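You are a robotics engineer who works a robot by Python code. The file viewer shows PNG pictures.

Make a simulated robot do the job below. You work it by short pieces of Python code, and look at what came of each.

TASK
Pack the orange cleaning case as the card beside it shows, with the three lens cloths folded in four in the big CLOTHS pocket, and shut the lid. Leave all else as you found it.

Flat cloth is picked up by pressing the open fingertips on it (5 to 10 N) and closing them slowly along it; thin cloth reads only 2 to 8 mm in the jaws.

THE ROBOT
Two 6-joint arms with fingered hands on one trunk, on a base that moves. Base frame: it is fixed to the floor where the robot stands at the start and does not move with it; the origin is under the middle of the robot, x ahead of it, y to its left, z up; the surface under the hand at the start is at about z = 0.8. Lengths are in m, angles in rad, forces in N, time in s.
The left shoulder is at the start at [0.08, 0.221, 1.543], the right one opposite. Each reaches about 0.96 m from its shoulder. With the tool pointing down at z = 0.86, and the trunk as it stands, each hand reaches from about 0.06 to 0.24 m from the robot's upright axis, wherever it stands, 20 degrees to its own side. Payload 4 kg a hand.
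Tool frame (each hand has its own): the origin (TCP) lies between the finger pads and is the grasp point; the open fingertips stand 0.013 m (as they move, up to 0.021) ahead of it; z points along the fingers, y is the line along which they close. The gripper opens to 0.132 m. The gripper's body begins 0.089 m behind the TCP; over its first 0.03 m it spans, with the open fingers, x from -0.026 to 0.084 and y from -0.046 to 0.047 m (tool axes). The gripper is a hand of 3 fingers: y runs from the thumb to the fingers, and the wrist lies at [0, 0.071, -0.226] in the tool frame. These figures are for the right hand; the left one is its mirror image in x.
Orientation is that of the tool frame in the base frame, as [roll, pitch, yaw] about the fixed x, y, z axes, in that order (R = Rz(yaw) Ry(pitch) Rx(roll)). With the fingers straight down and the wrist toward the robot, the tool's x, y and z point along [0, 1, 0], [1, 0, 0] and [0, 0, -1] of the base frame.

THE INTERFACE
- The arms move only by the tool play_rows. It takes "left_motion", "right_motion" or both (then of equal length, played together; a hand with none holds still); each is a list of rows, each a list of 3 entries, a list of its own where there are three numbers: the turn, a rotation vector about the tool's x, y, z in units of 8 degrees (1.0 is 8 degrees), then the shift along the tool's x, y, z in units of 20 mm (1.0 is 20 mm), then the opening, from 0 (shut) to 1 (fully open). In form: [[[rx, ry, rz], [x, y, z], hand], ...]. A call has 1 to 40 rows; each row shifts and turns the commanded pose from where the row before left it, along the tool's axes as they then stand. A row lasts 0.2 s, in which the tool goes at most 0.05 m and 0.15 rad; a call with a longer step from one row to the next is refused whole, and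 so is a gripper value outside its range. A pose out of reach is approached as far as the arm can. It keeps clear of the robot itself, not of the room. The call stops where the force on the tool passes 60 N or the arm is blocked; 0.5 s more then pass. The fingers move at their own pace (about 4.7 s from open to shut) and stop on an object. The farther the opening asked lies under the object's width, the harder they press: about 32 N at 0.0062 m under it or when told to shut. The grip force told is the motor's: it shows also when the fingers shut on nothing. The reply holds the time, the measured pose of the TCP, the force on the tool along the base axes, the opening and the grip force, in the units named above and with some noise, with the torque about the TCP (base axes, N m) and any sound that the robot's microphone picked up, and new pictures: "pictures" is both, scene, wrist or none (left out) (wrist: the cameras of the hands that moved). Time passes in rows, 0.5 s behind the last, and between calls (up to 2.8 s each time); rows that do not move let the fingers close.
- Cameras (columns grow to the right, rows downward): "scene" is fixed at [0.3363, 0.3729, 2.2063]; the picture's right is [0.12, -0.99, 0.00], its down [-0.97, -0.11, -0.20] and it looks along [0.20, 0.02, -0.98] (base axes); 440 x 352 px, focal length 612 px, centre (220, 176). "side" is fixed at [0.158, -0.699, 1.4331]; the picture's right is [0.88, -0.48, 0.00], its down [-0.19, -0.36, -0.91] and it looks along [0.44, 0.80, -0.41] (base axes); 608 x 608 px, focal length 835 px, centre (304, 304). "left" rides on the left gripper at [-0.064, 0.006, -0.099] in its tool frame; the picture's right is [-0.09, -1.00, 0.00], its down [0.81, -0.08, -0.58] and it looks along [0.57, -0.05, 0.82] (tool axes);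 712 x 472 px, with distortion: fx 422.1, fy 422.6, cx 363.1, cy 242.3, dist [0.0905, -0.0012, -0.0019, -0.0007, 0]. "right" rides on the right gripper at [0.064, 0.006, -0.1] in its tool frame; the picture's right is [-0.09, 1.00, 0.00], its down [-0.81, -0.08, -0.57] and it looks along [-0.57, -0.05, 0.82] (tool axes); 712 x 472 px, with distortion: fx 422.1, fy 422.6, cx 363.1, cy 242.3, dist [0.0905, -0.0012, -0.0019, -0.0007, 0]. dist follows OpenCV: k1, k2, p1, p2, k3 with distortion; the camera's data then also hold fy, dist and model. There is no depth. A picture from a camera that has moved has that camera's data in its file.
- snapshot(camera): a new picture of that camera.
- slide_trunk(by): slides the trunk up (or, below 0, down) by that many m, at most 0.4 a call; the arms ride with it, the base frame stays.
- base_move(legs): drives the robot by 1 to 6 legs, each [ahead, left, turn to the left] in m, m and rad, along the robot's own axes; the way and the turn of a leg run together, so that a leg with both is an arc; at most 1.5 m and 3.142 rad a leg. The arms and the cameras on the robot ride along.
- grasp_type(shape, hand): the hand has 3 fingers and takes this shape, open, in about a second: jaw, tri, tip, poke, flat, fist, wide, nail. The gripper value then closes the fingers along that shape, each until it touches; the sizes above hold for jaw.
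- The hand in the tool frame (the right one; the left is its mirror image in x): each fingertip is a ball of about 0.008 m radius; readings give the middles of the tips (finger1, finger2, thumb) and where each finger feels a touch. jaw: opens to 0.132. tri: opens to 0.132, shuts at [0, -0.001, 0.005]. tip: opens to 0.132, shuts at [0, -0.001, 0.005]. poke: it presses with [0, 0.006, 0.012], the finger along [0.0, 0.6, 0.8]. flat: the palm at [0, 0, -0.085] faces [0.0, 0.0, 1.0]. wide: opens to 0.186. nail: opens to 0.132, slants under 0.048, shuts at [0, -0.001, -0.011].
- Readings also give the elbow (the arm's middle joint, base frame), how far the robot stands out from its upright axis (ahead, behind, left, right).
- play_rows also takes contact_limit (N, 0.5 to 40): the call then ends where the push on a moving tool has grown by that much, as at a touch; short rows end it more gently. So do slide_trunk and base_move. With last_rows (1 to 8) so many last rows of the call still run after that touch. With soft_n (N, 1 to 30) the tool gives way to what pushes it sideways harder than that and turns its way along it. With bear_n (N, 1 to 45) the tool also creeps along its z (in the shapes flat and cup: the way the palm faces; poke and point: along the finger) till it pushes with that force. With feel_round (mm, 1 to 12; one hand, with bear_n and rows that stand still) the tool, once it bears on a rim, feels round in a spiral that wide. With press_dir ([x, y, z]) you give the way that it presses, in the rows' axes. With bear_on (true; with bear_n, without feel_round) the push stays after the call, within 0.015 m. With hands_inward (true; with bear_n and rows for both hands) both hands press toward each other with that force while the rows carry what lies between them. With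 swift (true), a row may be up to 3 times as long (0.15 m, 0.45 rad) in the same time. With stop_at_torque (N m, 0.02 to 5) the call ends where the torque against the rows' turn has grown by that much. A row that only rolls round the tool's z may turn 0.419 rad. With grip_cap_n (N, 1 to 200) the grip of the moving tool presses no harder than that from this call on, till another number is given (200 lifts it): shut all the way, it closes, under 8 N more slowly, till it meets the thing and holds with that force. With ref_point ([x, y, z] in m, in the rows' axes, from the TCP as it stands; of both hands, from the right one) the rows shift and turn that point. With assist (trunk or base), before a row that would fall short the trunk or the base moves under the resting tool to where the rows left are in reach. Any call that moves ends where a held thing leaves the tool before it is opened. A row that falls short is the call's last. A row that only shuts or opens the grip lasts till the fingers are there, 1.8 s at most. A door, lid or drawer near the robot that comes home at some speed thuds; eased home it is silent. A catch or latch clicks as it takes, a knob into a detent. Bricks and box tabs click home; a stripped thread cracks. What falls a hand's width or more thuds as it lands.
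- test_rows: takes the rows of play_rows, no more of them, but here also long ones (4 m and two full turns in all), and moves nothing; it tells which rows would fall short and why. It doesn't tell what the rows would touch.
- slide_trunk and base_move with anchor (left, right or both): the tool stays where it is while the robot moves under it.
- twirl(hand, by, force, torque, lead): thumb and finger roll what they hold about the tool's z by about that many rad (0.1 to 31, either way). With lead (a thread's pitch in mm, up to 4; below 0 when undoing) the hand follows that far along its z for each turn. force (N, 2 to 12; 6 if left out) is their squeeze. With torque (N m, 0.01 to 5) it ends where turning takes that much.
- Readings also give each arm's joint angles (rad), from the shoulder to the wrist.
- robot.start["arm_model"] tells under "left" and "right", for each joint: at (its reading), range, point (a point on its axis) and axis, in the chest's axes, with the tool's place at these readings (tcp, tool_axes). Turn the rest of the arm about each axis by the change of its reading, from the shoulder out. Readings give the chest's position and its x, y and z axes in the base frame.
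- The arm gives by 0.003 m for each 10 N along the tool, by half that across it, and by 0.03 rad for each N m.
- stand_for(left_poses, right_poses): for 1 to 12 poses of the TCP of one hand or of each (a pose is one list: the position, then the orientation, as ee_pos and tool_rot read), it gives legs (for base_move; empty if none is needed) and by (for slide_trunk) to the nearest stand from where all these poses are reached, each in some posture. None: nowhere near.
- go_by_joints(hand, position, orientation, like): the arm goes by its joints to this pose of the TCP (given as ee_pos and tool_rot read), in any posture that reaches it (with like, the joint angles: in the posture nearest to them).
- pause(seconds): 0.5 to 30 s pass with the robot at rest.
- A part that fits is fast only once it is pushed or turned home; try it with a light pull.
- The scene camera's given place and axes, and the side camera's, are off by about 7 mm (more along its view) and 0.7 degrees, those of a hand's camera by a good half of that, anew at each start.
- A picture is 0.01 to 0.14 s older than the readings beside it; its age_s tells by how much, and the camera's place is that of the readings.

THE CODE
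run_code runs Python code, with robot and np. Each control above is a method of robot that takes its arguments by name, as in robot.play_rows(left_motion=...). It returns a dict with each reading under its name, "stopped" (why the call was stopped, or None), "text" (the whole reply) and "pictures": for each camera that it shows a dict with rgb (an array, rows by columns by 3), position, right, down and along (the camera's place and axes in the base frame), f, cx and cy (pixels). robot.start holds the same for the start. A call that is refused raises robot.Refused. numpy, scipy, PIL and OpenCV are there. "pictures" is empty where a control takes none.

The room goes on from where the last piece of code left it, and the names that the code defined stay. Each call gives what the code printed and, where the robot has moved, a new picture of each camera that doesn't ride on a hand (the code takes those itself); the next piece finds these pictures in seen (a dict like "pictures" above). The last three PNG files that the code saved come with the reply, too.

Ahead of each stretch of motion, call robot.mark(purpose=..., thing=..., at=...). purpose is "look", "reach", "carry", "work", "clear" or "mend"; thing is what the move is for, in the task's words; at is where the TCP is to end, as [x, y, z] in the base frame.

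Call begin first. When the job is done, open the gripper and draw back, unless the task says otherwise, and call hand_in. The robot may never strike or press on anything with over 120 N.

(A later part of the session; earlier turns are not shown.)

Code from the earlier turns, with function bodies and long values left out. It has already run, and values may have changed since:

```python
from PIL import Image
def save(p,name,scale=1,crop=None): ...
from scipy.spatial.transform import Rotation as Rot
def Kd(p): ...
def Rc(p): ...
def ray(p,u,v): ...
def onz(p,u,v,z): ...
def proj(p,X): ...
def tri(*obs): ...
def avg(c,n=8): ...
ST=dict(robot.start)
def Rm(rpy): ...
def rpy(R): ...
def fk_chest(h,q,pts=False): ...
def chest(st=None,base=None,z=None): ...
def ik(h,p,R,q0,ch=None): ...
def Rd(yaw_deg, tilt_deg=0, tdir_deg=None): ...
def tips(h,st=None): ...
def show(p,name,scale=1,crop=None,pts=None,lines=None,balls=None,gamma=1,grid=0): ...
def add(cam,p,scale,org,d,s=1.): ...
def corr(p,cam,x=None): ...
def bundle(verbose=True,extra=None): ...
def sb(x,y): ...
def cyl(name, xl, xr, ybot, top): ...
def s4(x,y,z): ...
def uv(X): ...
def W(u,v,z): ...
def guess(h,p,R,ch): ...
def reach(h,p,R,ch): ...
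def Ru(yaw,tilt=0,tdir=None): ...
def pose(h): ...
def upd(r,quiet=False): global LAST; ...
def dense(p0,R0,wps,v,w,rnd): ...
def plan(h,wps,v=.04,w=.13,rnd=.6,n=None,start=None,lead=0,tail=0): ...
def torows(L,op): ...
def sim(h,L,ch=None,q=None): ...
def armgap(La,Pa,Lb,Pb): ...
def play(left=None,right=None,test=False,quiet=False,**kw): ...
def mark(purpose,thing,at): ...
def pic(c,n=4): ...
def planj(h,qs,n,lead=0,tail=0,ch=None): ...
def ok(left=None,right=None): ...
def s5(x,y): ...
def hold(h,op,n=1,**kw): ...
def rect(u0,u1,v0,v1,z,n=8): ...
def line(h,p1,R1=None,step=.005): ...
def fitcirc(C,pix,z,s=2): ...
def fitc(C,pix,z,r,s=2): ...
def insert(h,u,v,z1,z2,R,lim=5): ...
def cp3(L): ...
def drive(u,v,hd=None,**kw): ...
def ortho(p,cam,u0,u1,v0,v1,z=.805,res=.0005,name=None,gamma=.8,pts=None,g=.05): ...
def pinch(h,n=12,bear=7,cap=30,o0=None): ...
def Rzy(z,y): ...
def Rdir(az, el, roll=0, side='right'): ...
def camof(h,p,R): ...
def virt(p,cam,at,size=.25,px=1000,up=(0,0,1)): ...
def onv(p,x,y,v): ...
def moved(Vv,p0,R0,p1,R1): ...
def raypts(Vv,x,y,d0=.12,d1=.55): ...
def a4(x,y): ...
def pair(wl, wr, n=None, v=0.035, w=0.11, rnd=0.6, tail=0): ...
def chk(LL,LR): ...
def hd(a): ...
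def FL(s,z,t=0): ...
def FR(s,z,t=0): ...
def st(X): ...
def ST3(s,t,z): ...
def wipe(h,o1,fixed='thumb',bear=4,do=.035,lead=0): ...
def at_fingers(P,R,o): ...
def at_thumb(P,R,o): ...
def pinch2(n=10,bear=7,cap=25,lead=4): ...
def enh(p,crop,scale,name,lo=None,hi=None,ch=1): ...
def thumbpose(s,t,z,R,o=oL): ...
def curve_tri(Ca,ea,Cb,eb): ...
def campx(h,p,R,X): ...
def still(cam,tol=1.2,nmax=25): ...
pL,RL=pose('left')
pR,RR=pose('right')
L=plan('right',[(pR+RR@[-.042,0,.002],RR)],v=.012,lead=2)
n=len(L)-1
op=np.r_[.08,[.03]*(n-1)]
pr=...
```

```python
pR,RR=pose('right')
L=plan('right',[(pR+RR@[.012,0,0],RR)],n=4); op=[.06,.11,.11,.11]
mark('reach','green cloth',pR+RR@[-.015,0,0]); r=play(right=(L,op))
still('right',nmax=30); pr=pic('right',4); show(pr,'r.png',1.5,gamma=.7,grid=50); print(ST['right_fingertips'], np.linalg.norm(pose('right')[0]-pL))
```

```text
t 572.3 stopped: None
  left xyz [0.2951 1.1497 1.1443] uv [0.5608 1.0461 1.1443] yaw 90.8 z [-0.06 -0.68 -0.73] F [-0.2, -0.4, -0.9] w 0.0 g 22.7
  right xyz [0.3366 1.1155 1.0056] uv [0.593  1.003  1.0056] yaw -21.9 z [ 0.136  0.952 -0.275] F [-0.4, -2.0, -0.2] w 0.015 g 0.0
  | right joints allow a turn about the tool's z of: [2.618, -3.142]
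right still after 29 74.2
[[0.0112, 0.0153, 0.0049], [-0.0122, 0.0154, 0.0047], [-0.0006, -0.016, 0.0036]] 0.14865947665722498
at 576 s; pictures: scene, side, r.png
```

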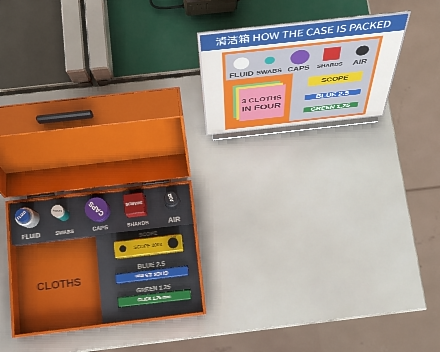

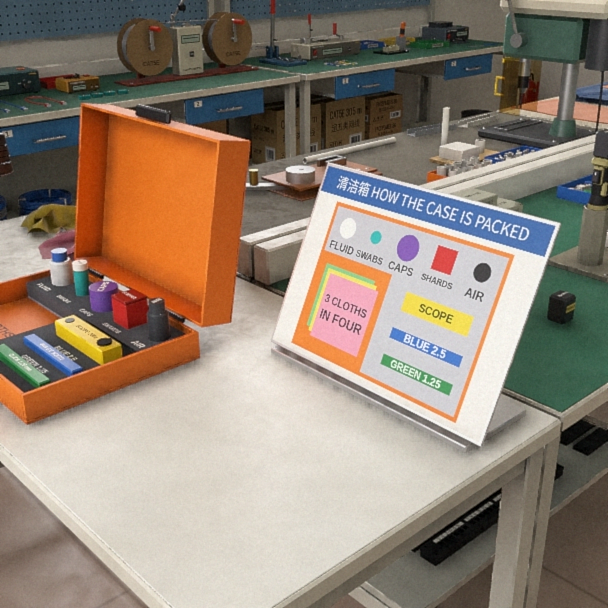

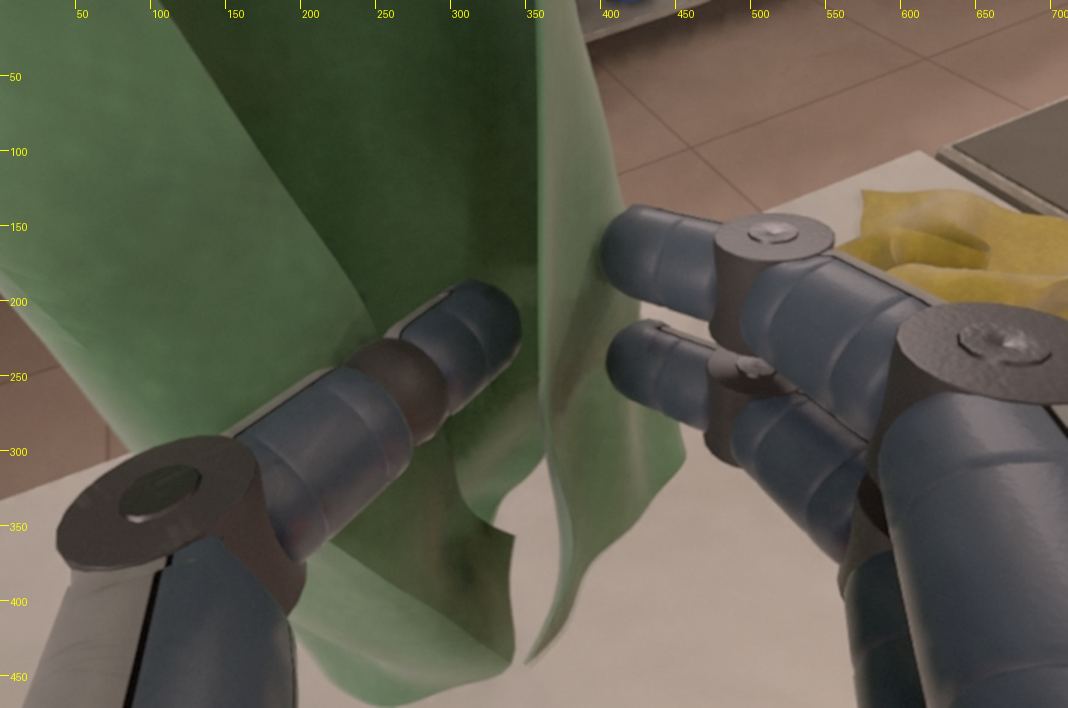

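```python
still('right',nmax=30); pr=pic('right',3); Cr2=corr(pr,'right'); show(pr,'l.png',1.5,gamma=.7,grid=50)
pR,RR=pose('right')
L=plan('right',[(pR+RR@[-.034,-.001,-.004],RR)],v=.012); sim('right',L)
if ok(right=L):
    mark('reach','green cloth',L[-1][0]); r=play(right=L)
    still('right',nmax=20); pr=pic('right',4); show(pr,'r.png',1.5,gamma=.7,grid=50); print(np.linalg.norm(pose('right')[0]-pL))
```

```text
right still after 0 6.3
right rows 6 maxerr 0.0000 minmargin 0.21 at 4 min elbow 1.14 q [-0.07  0.33  0.    1.14  1.32 -1.8   0.02]
t 577.6 stopped: None
  left xyz [0.2951 1.1496 1.1442] uv [0.5608 1.046  1.1442] yaw 90.8 z [-0.06 -0.68 -0.73] F [-0.4, -0.5, -1.1] w 0.0 g 22.5
  right xyz [0.3339 1.1025 0.974 ] uv [0.5872 0.991  0.974 ] yaw -21.9 z [ 0.136  0.952 -0.274] F [0.1, -1.4, -0.6] w 0.0147 g 0.1
  | right joints allow a turn about the tool's z of: [2.793, -2.967]
right still after 3 8.2
0.18079571344476073
at 578 s; pictures: scene, side, l.png, r.png
```

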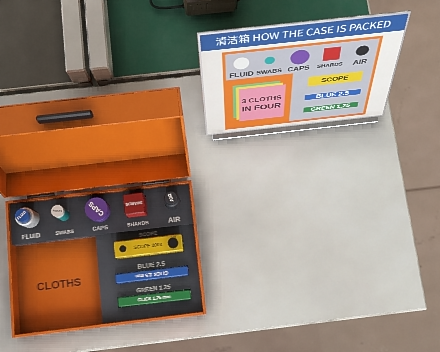

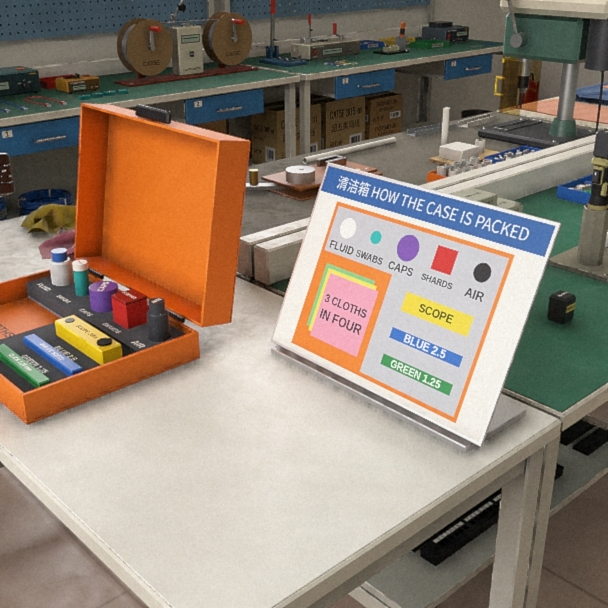

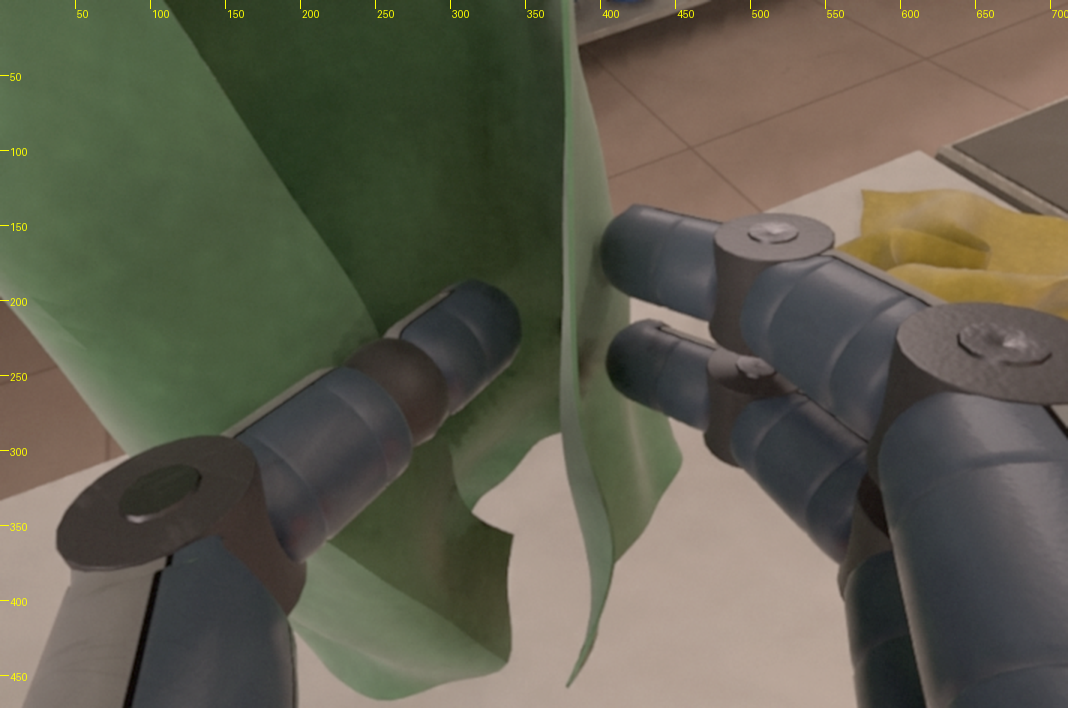

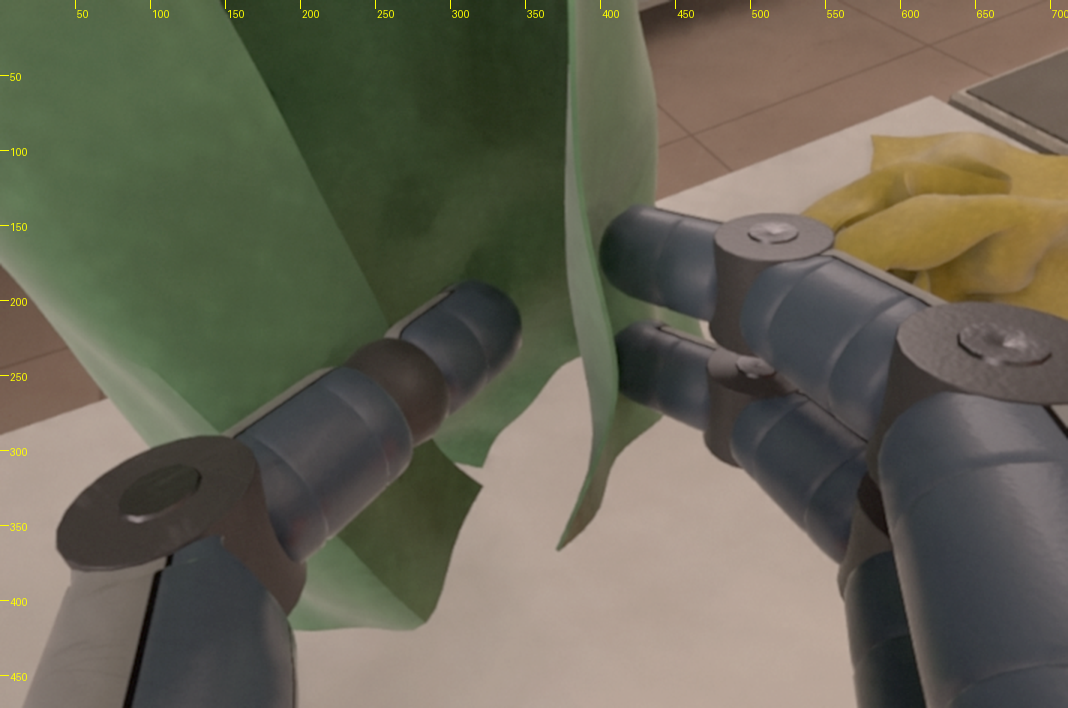

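```python
Cr=corr(pr,'right'); pR,RR=pose('right')
for n,a,b in [('P',(371,366),(378,458)),('hem',(410,308),(411,372))]:
    X,e=tri((Cr,*a),(Cr2,*b)); print(n,uv(X).round(3),e,round(np.linalg.norm(X-pL),3),(RR.T@(X-pR)).round(3))
o,w=ray(Cr,371,366)
for d in (.11,.12,.13,.14,.15): X=o+w*d; print(round(np.linalg.norm(X-pL),3),(RR.T@(X-pR)).round(3))
```

```text
P [0.57  0.959 0.96 ] [0.0004, 0.0004] 0.204 [-0.023 -0.004 -0.031]
hem [0.599 0.994 0.912] [0.0004, 0.0004] 0.241 [-0.058  0.009  0.023]
0.205 [-0.024 -0.003 -0.03 ]
0.212 [-0.032 -0.004 -0.023]
0.219 [-0.04  -0.005 -0.017]
0.226 [-0.048 -0.005 -0.011]
0.234 [-0.056 -0.006 -0.005]
at 578 s; pictures: none, as the robot has not moved
```

```python
L=plan('right',[(pR+RR@[-.009,.003,-.005],RR)],n=6,tail=3); op=[.11,.11,.11,.05,0,0]
if ok(right=(L,op)):
    mark('reach','green cloth',L[-1][0]); r=play(right=(L,op),grip_cap_n=22)
    pr=pic('right',3); show(pr,'r.png',1.5,gamma=.7,grid=50); print(ST['right_fingertips'],np.linalg.norm(pose('right')[0]-pL))
```

```text
t 580.7 stopped: None
  left xyz [0.2951 1.1496 1.1441] uv [0.5608 1.046  1.1441] yaw 90.8 z [-0.06 -0.68 -0.73] F [-0.2, -0.4, -1.0] w 0.0 g 21.8
  right xyz [0.3363 1.0948 0.9666] uv [0.5877 0.983  0.9666] yaw -21.9 z [ 0.136  0.952 -0.274] F [-0.2, -1.6, 0.1] w 0.0 g 22.6
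  | left_mean force: [-0.34, -0.51, -1.1]
  | right_mean force: [-0.08, -1.53, 0.1]
  | right joints allow a turn about the tool's z of: [2.793, -2.967]
[[0.0118, 0.0008, 0.0041], [-0.0122, -0.0004, 0.0048], [-0.0004, -0.0091, 0.0025]] 0.19035298789354485
at 581 s; pictures: scene, side, r.png
```

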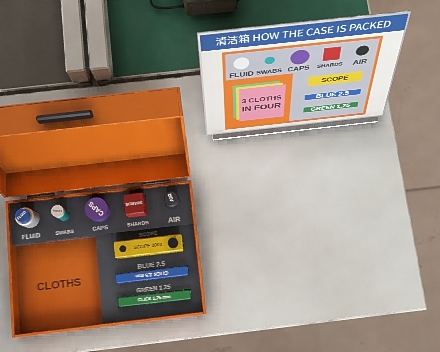

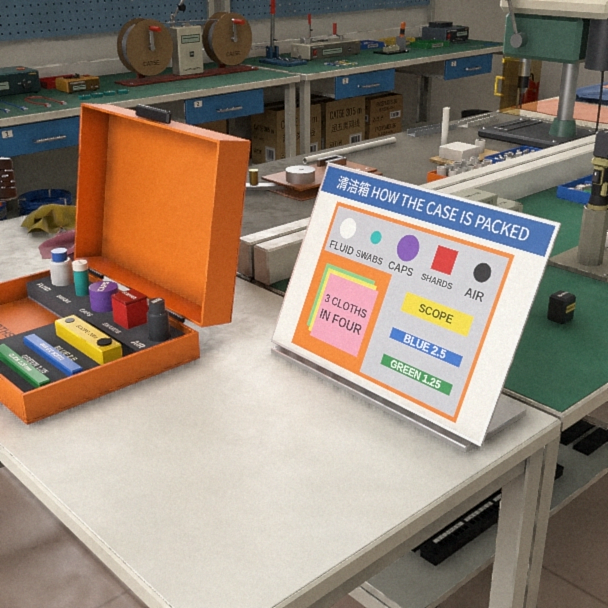

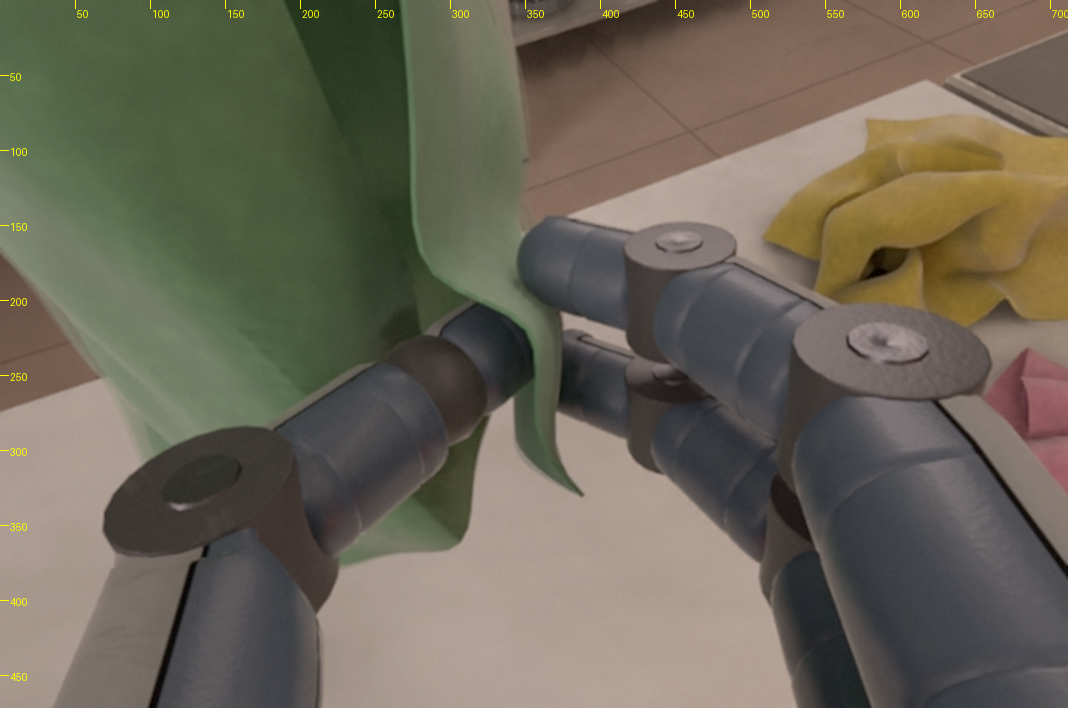

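```python
c,A=chest(); dz=.11; chz=(c+[0,0,dz],A)
vc=.955; hf=.096
def PL_(u,z,t,inw=4): return (W(u,vc+hf,z),Ru(0,t,0)@Rot.from_euler('y',-np.radians(inw)).as_matrix())
def PR_(u,z,t,inw=4): return (W(u,vc-hf,z),Ru(0,t,0)@Rot.from_euler('y',np.radians(inw)).as_matrix())
print(uv(PL_(.4,1,0)[1][:,2]),uv(PR_(.4,1,0)[1][:,2]))
for u,z in [(.365,1.06),(.42,1.025),(.5,.96),(.58,.89),(.625,.85),(.55,.91),(.47,.89),(.41,.83)]:
    print((u,z),[(t,round(float(reach('left',*PL_(u,z,t),chz)[1]),2)) for t in (10,15,20,25,30,35,40,45,50)])
```

```text
[ 0.     -0.0698 -0.9976] [-0.      0.0698 -0.9976]
(0.365, 1.06) [(10, -0.45), (15, -0.38), (20, -0.29), (25, -0.2), (30, -0.09), (35, 0.02), (40, 0.14), (45, 0.25), (50, 0.25)]
(0.42, 1.025) [(10, -0.36), (15, -0.28), (20, -0.2), (25, -0.11), (30, -0.02), (35, 0.09), (40, 0.2), (45, 0.32), (50, 0.43)]
(0.5, 0.96) [(10, -0.13), (15, -0.07), (20, -0.0), (25, 0.08), (30, 0.17), (35, 0.26), (40, 0.37), (45, 0.48), (50, 0.59)]
(0.58, 0.89) [(10, 0.23), (15, 0.25), (20, 0.3), (25, 0.36), (30, 0.43), (35, 0.51), (40, 0.6), (45, 0.7), (50, 0.81)]
(0.625, 0.85) [(10, -1.0), (15, -1.0), (20, -1.0), (25, 0.29), (30, 0.46), (35, 0.56), (40, 0.63), (45, 0.68), (50, 0.71)]
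(0.55, 0.91) [(10, 0.08), (15, 0.13), (20, 0.19), (25, 0.26), (30, 0.34), (35, 0.43), (40, 0.52), (45, 0.63), (50, 0.74)]
(0.47, 0.89) [(10, 0.05), (15, 0.12), (20, 0.19), (25, 0.28), (30, 0.37), (35, 0.47), (40, 0.57), (45, 0.69), (50, 0.8)]
(0.41, 0.83) [(10, 0.21), (15, 0.28), (20, 0.37), (25, 0.46), (30, 0.56), (35, 0.66), (40, 0.77), (45, 0.88), (50, 0.85)]
at 581 s; pictures: none, as the robot has not moved
```

```python
mark('carry','green cloth',pose('right')[0]+[0,0,.11]); r=upd(robot.slide_trunk(by=.11)); print(chest()[0])
a=PL_(.385,1.075,40); b=PR_(.385,1.075,40)
wl=[(W(.50,1.05,1.19),Ru(48,36,-62)),(W(.43,1.05,1.12),Ru(16,38,-20)),a]
wr=[(W(.52,.925,1.065),Ru(-14,58,52)),(W(.44,.875,1.07),Ru(-5,43,24)),b]
LL,LR=pair(wl,wr,w=.11,v=.035); chk(LL,LR); print(ok(LL,LR))
cams=[np.linalg.norm((l[0]+l[1]@[-.07,0,-.1])-(r_[0]+r_[1]@[.07,0,-.1])) for l,r_ in zip(LL,LR)]; print(np.round(cams,3))
```

```text
t 582.9 stopped: None
  left xyz [0.2951 1.1492 1.2537] uv [0.5607 1.0456 1.2537] yaw 90.8 z [-0.061 -0.682 -0.729] F [-0.1, -0.9, -1.6] w 0.0 g 21.7
  right xyz [0.3359 1.0952 1.0759] uv [0.5874 0.9835 1.0759] yaw -21.9 z [ 0.136  0.952 -0.274] F [-0.5, -1.8, -0.4] w 0.0 g 22.2
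[-0.2206  0.9196  1.5634]
left rows 23 maxerr 0.0000 minmargin -0.21 at 14 min elbow 1.53 q [-0.44 -0.35  0.    2.31  0.05 -1.94  0.4 ]
right rows 23 maxerr 0.0000 minmargin 0.07 at 23 min elbow 1.10 q [-0.5  -0.33  0.    2.3   0.05 -1.94  0.48]
armgap 0.174 tcp dist 0.174..0.192
left hand would fall short: row 5, 6, 7, 8, 9, 10, 11, 12, 13, 14, 15, 16, 17, 18, 19, 20, 21, 22 (row 5: joint 5 at its end (1 is at the shoulder); short by 0.005 m and 0.052 rad; another posture of the arm reaches the last pose; with assist the robot looks for a place from which the rows are in reach)
left fingertips at the last pose, as now bent (base frame): [[0.135, 1.103, 1.076], [0.125, 1.125, 1.073], [0.122, 1.112, 1.072]]
right fingertips at the last pose, as now bent (base frame): [[0.169, 0.938, 1.074], [0.175, 0.915, 1.072], [0.164, 0.925, 1.067]]
False
[0.255 0.254 0.253 0.251 0.248 0.245 0.241 0.237 0.232 0.227 0.222 0.211 0.197 0.182 0.167 0.152 0.138 0.124 0.11  0.096 0.082 0.072 0.067 0.066]
at 583 s; pictures: scene, side
```

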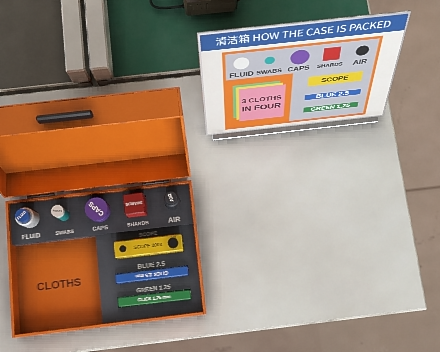

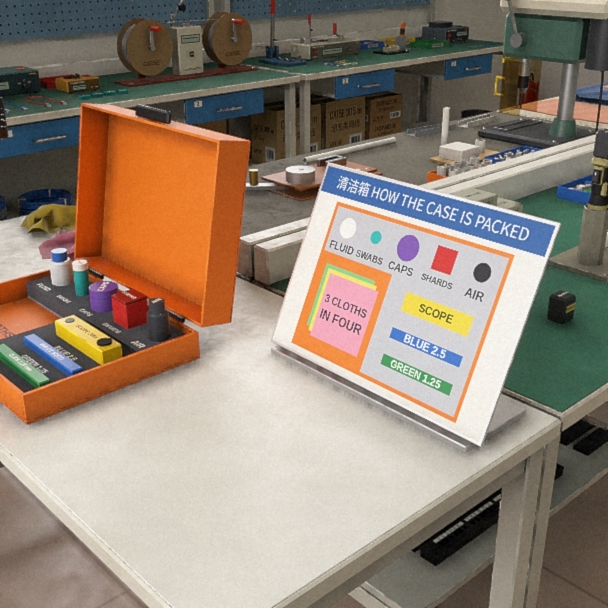

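```python
a=PL_(.38,1.07,43); b=PR_(.38,1.07,43)
wl=[(W(.53,1.035,1.18),Ru(56,50,-58)),(W(.45,1.048,1.10),Ru(18,48,-18)),a]
wr=[(W(.535,.92,1.04),Ru(-16,64,56)),(W(.455,.87,1.045),Ru(-6,48,24)),b]
LL,LR=pair(wl,wr,w=.11,v=.035); chk(LL,LR)
if ok(LL,LR):
    mark('carry','green cloth',LL[-1][0]); play(LL,LR)
    still('right',nmax=30); pl=pic('left',2); pr=pic('right',2); show(pr,'r.png',1.5,gamma=.7,grid=50); show(pl,'l.png',1.5,gamma=.7,grid=50)
```

```text
left rows 25 maxerr 0.0000 minmargin 0.01 at 14 min elbow 1.53 q [-0.47 -0.4   0.    2.32  0.03 -1.84  0.42]
right rows 25 maxerr 0.0000 minmargin 0.16 at 25 min elbow 1.10 q [-0.54 -0.38  0.    2.3   0.02 -1.85  0.5 ]
armgap 0.176 tcp dist 0.176..0.192
t 591.6 stopped: None
  left xyz [0.1181 1.1114 1.0711] uv [0.3798 1.0511 1.0711] yaw 0.1 z [ 0.676  0.101 -0.73 ] F [0.2, 0.6, -0.5] w 0.0 g 22.3
  right xyz [0.1634 0.9251 1.0711] uv [0.3794 0.8594 1.0711] yaw -0.3 z [ 0.643  0.232 -0.729] F [-0.5, -1.3, -1.2] w 0.0 g 21.3
  | left joints allow a turn about the tool's z of: [3.491, -2.269]
  | right joints allow a turn about the tool's z of: [2.094, -3.665]
right still after 29 30.2
at 595 s; pictures: scene, side, r.png, l.png
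```

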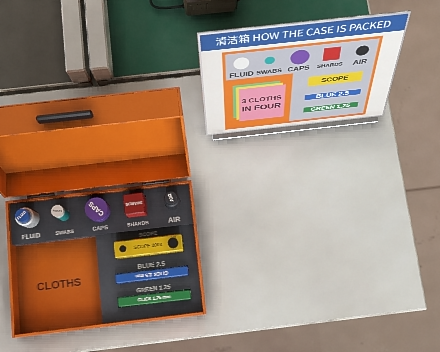

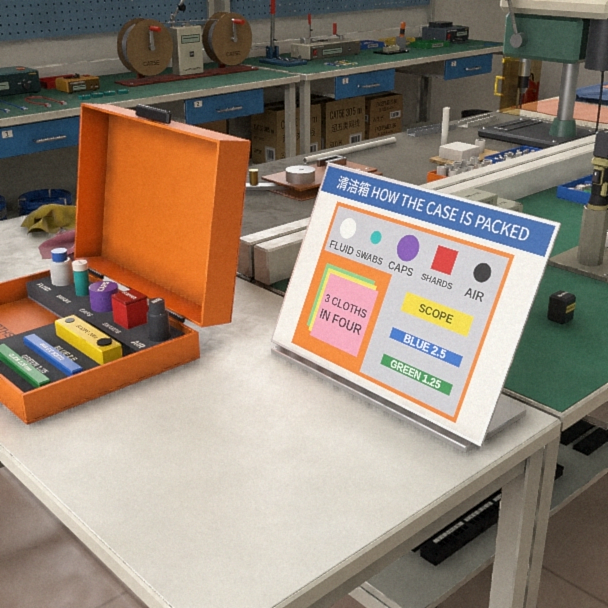

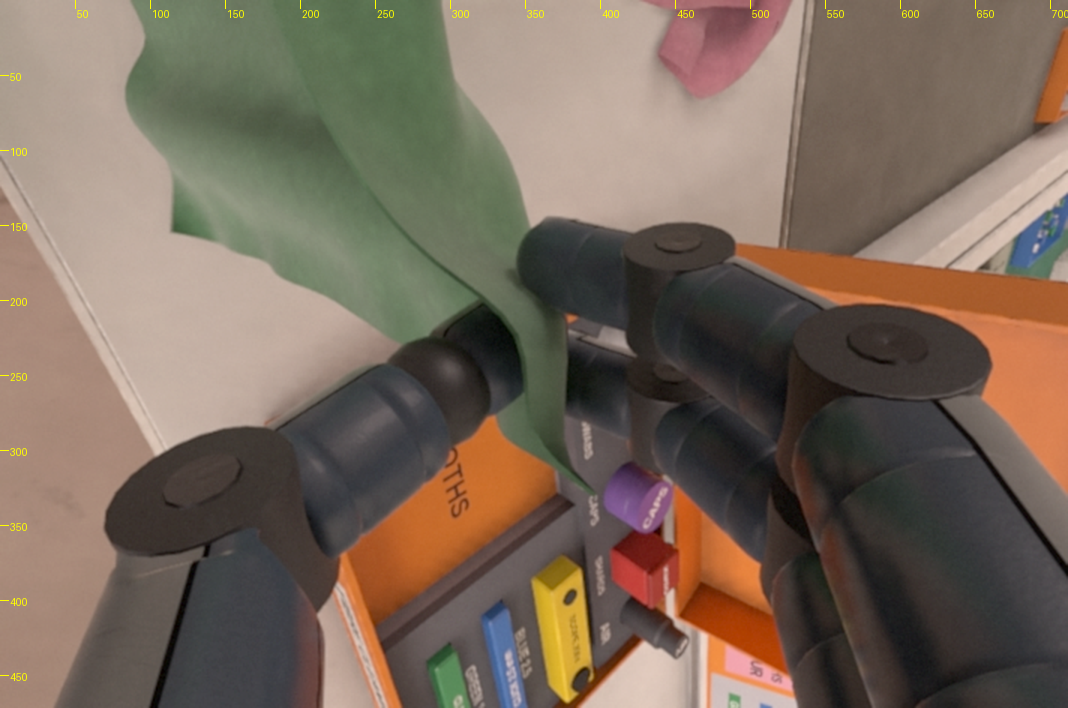

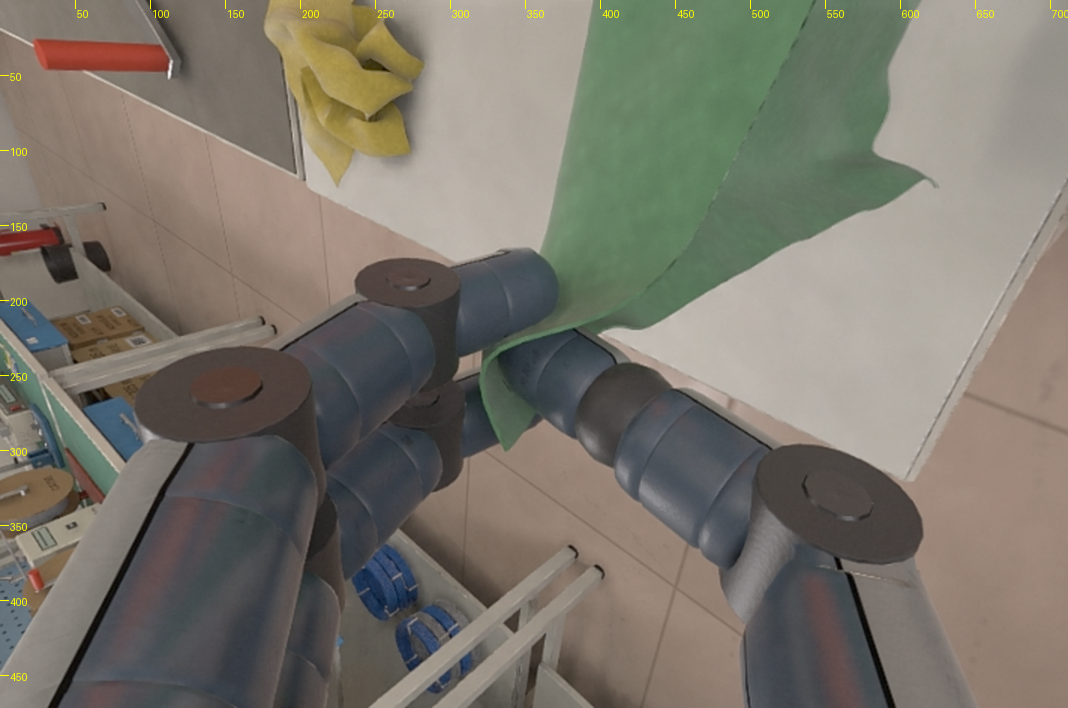

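```python
still('right',nmax=30); pl=pic('left',2); pr=pic('right',2); Cl=corr(pl,'left'); Cr=corr(pr,'right')
show(pr,'r.png',3,crop=(60,0,400,260),gamma=.7,grid=20); show(pl,'l.png',3,crop=(330,0,670,260),gamma=.7,grid=20)
for z in (.83,.85,.87): print(z,uv(onz(Cr,115,154,z)).round(3),uv(onz(Cl,622,122,z)).round(3),uv(onz(Cr,85,60,z)).round(3),uv(onz(Cl,600,10,z)).round(3))
```

```text
right still after 26 7.1
0.83 [0.37  0.832 0.83 ] [0.372 1.053 0.83 ] [0.377 0.887 0.83 ] [0.409 0.996 0.83 ]
0.85 [0.366 0.837 0.85 ] [0.369 1.049 0.85 ] [0.373 0.889 0.85 ] [0.403 0.995 0.85 ]
0.87 [0.363 0.843 0.87 ] [0.365 1.045 0.87 ] [0.369 0.89  0.87 ] [0.397 0.995 0.87 ]
at 601 s; pictures: r.png, l.png
```

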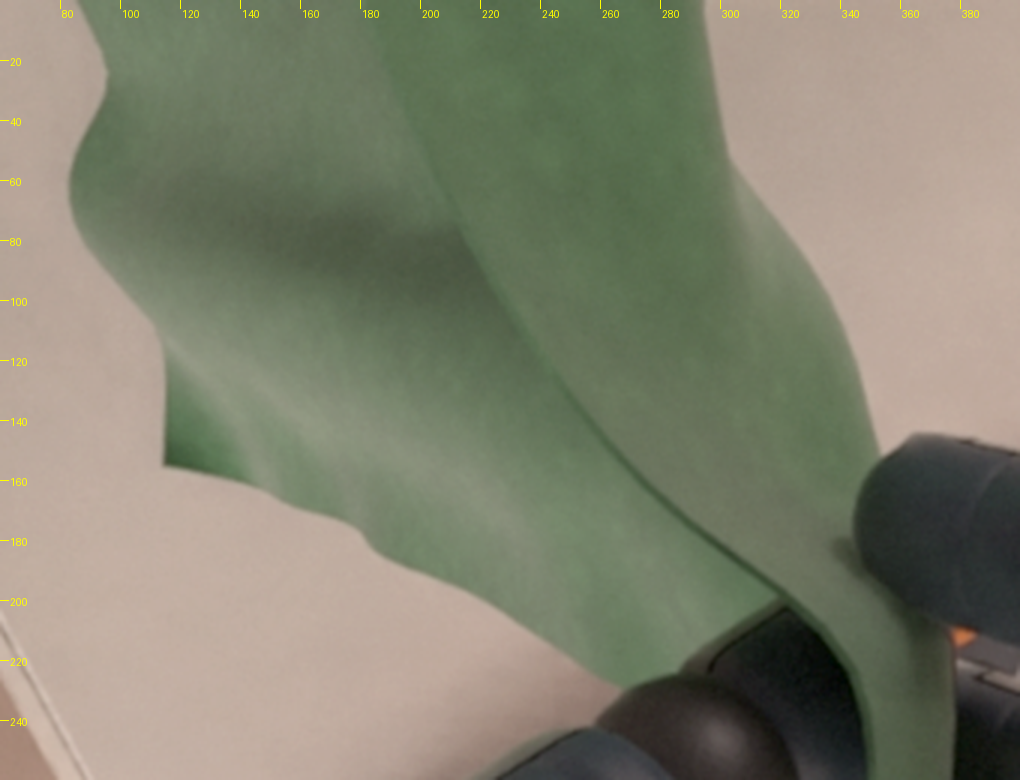

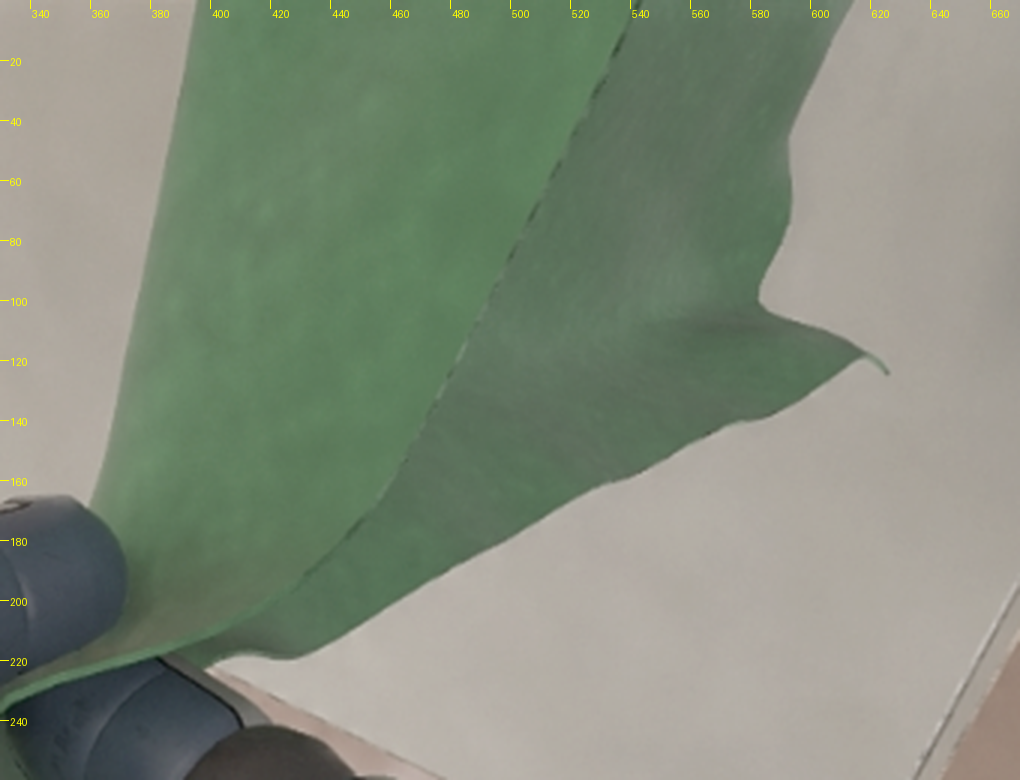

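```python
hf=.0975
path=[(.43,1.03,40),(.51,.96,34),(.585,.895,31),(.632,.858,31),(.632,.858,31),(.59,.872,30),(.53,.878,29),(.478,.868,28)]
path.pop(4)
LL,LR=pair([PL_(*p) for p in path],[PR_(*p) for p in path],v=.028,rnd=.5); chk(LL,LR)
print(max(uv(l[0])[0] for l in LL))
if ok(LL,LR):
    mark('work','green cloth',LL[-1][0]); play(LL,LR)
    still('right',nmax=10); pl=pic('left',3); pr=pic('right',3); show(pr,'r.png',1.5,gamma=.7,grid=50); show(pl,'l.png',1.5,gamma=.7,grid=50)
```

```text
left rows 20 maxerr 0.0000 minmargin 0.16 at 0 min elbow 0.82 q [-0.27  0.    0.    1.41  0.11 -1.61  0.22]
right rows 20 maxerr 0.0000 minmargin 0.15 at 0 min elbow 0.81 q [-0.31  0.01  0.    1.4   0.12 -1.6   0.27]
armgap 0.192 tcp dist 0.192..0.195
0.6229649833782127
t 608.3 stopped: None
  left xyz [0.2142 1.1368 0.8677] uv [0.4792 1.0529 0.8677] yaw -0.0 z [ 0.475  0.046 -0.879] F [0.5, 0.4, -0.3] w 0.0 g 21.9
  right xyz [0.261  0.9461 0.8679] uv [0.4791 0.8565 0.8679] yaw 0.0 z [ 0.442  0.176 -0.88 ] F [0.3, -1.1, -0.7] w 0.0 g 22.2
  | left joints allow a turn about the tool's z of: [3.316, -2.618]
  | right joints allow a turn about the tool's z of: [2.618, -3.491]
right still after 9 12.8
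at 610 s; pictures: scene, side, r.png, l.png
```

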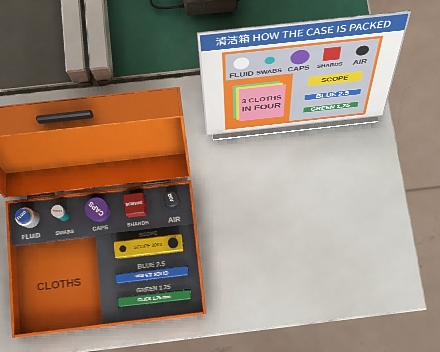

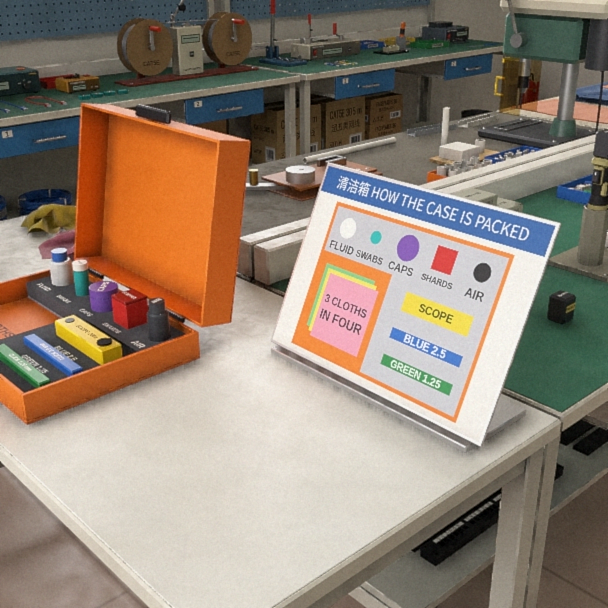

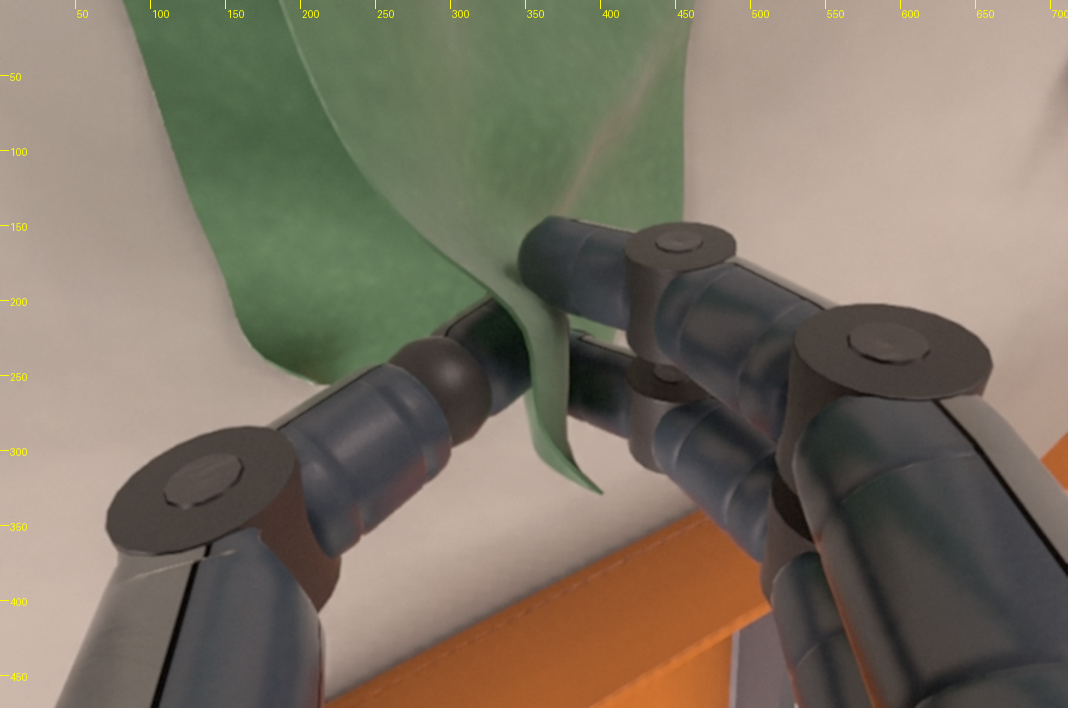

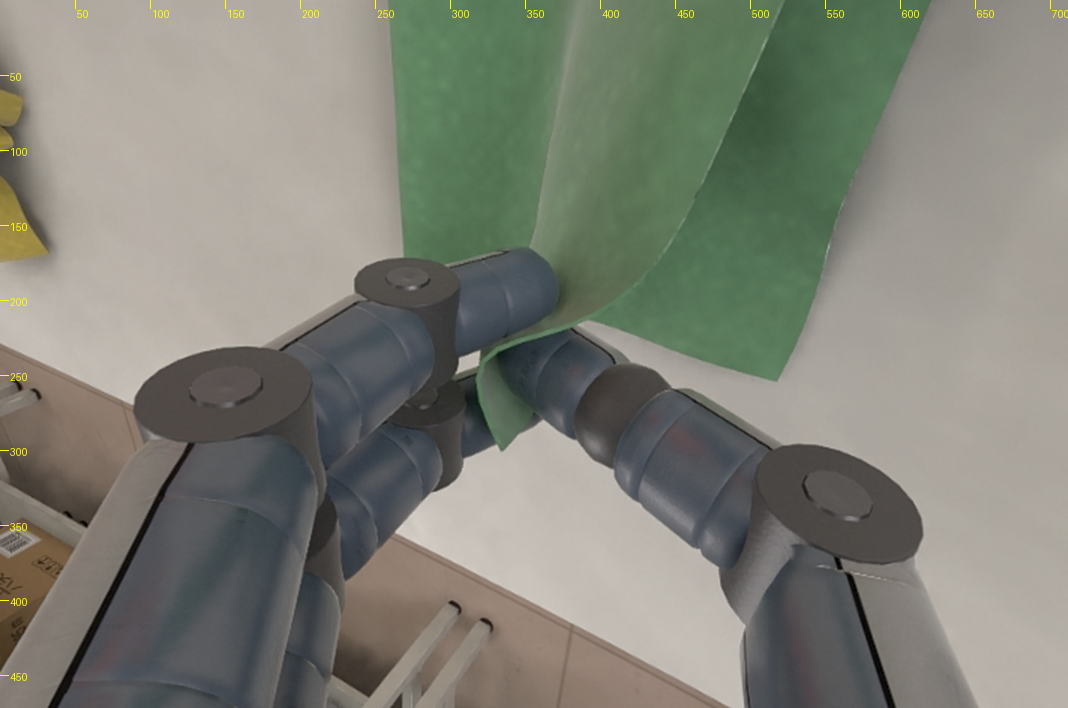

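```python
pl=pic('left',4); pr=pic('right',4); Cl=corr(pl,'left'); Cr=corr(pr,'right')
a=ortho(pl,'left',.38,.62,.93,1.12,z=.804,res=.0003,g=.02); b=ortho(pr,'right',.38,.62,.78,.97,z=.804,res=.0003,g=.02)
im=Image.new('RGB',(a.width+b.width+10,a.height)); im.paste(a,(0,0)); im.paste(b,(a.width+10,0)); im.save('o.png')
show(pr,'r.png',6,crop=(120,150,300,290),gamma=.6,grid=20)
for px in [(518,252),(620,0),(392,212),(260,0),(268,168)]: print('L',px,uv(onz(Cl,*px,.804)).round(3))
for px in [(82,0),(150,185),(165,228),(215,255),(457,20),(455,140)]: print('R',px,uv(onz(Cr,*px,.804)).round(3))
```

```text
L (518, 252) [0.438 1.076 0.804]
L (620, 0) [0.436 0.991 0.804]
L (392, 212) [0.493 1.076 0.804]
L (260, 0) [0.563 1.003 0.804]
L (268, 168) [0.562 1.073 0.804]
R (82, 0) [0.43  0.911 0.804]
R (150, 185) [0.427 0.859 0.804]
R (165, 228) [0.426 0.843 0.804]
R (215, 255) [0.439 0.826 0.804]
R (457, 20) [0.555 0.892 0.804]
R (455, 140) [0.556 0.844 0.804]
at 614 s; pictures: o.png, r.png
```

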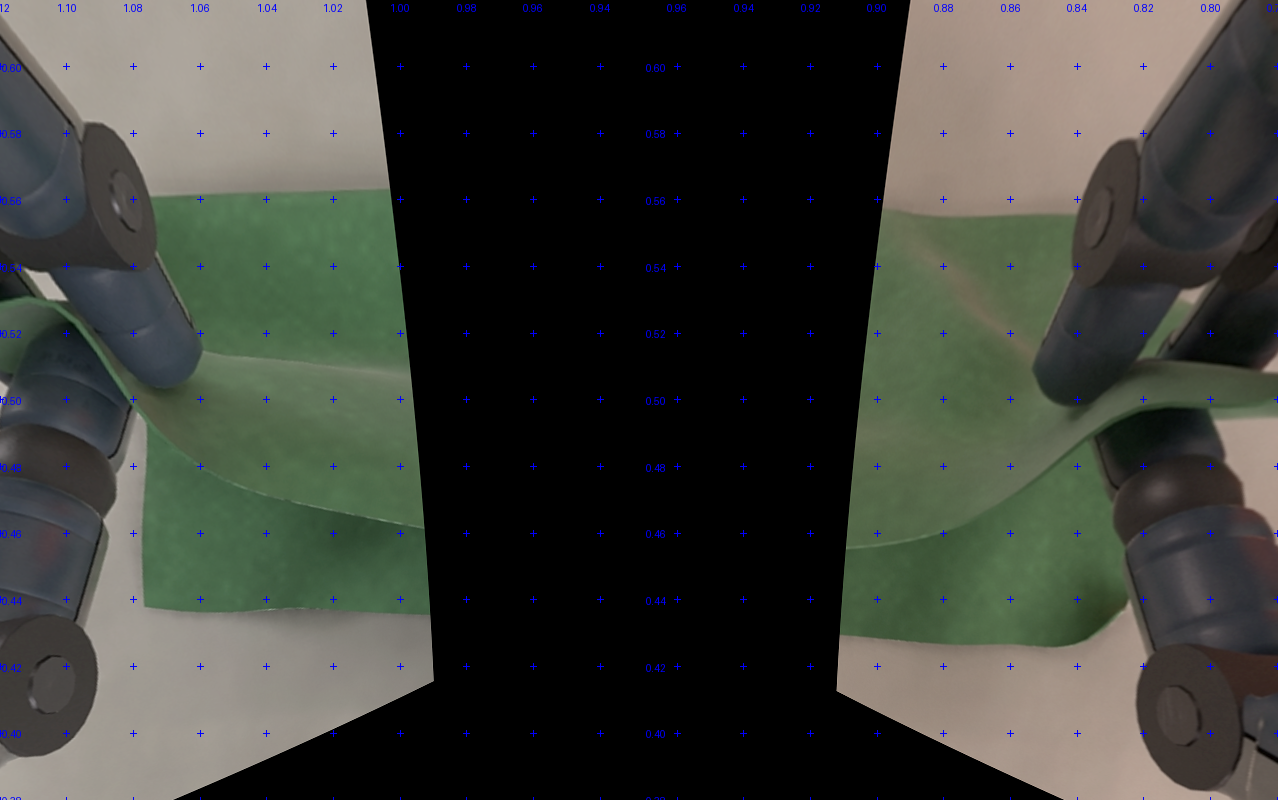

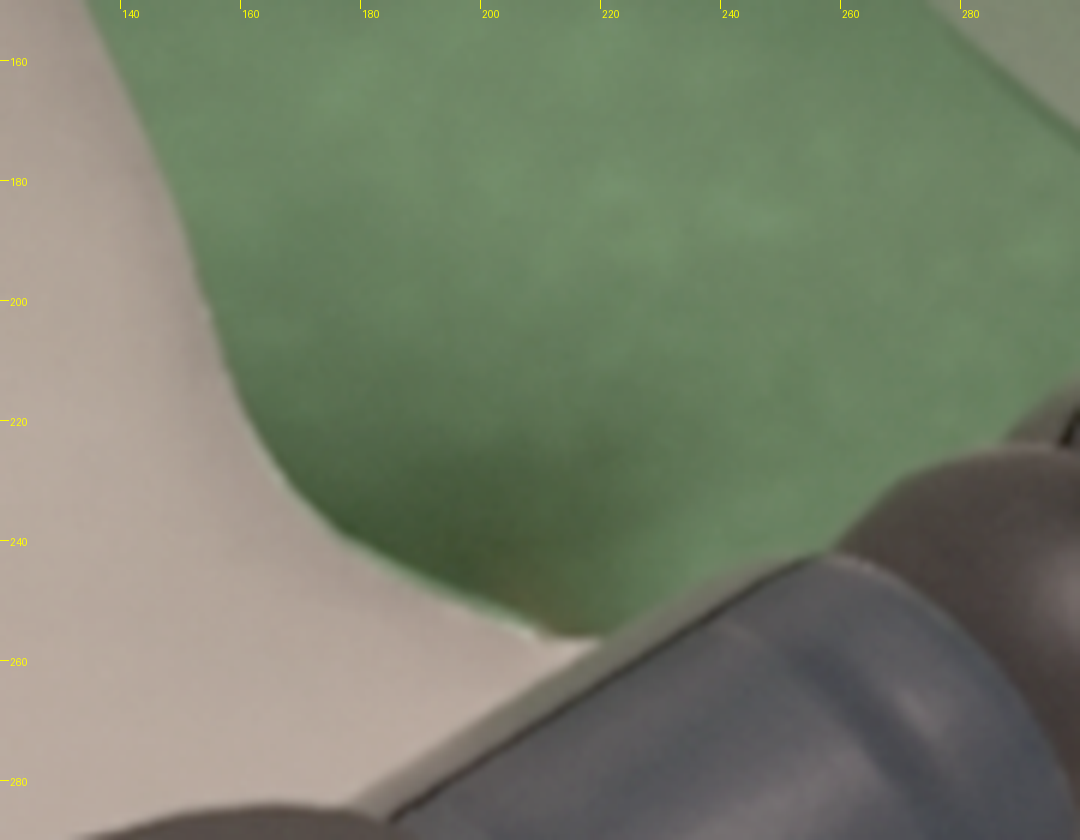

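```python
vc=.952; hf=.098
a=PL_(.460,.826,28,2); b=PR_(.456,.826,28,2)
LL,LR=pair([a],[b],v=.018,rnd=.5); chk(LL,LR)
mark('work','green cloth',LL[-1][0]); play(LL,LR)
pl=pic('left',3); pr=pic('right',3); show(pr,'r.png',1.5,gamma=.7,grid=50); show(pl,'l.png',1.5,gamma=.7,grid=50)
```

```text
left rows 5 maxerr 0.0000 minmargin 0.40 at 0 min elbow 1.30 q [-0.31 -0.    0.    1.3   0.09 -1.49  0.27]
right rows 5 maxerr 0.0000 minmargin 0.41 at 0 min elbow 1.30 q [-0.35 -0.01  0.    1.3   0.1  -1.48  0.32]
armgap 0.196 tcp dist 0.196..0.196
t 615.1 stopped: None
  left xyz [0.1952 1.1289 0.8264] uv [0.4588 1.0498 0.8264] yaw -0.2 z [ 0.464  0.075 -0.883] F [0.4, -0.2, -0.3] w 0.0 g 21.7
  right xyz [0.2386 0.9376 0.826 ] uv [0.4554 0.8536 0.826 ] yaw -0.1 z [ 0.445  0.148 -0.883] F [0.3, -0.6, -0.4] w 0.0 g 21.5
  | left joints allow a turn about the tool's z of: [3.316, -2.443]
  | right joints allow a turn about the tool's z of: [2.443, -3.491]
at 616 s; pictures: scene, side, r.png, l.png
```

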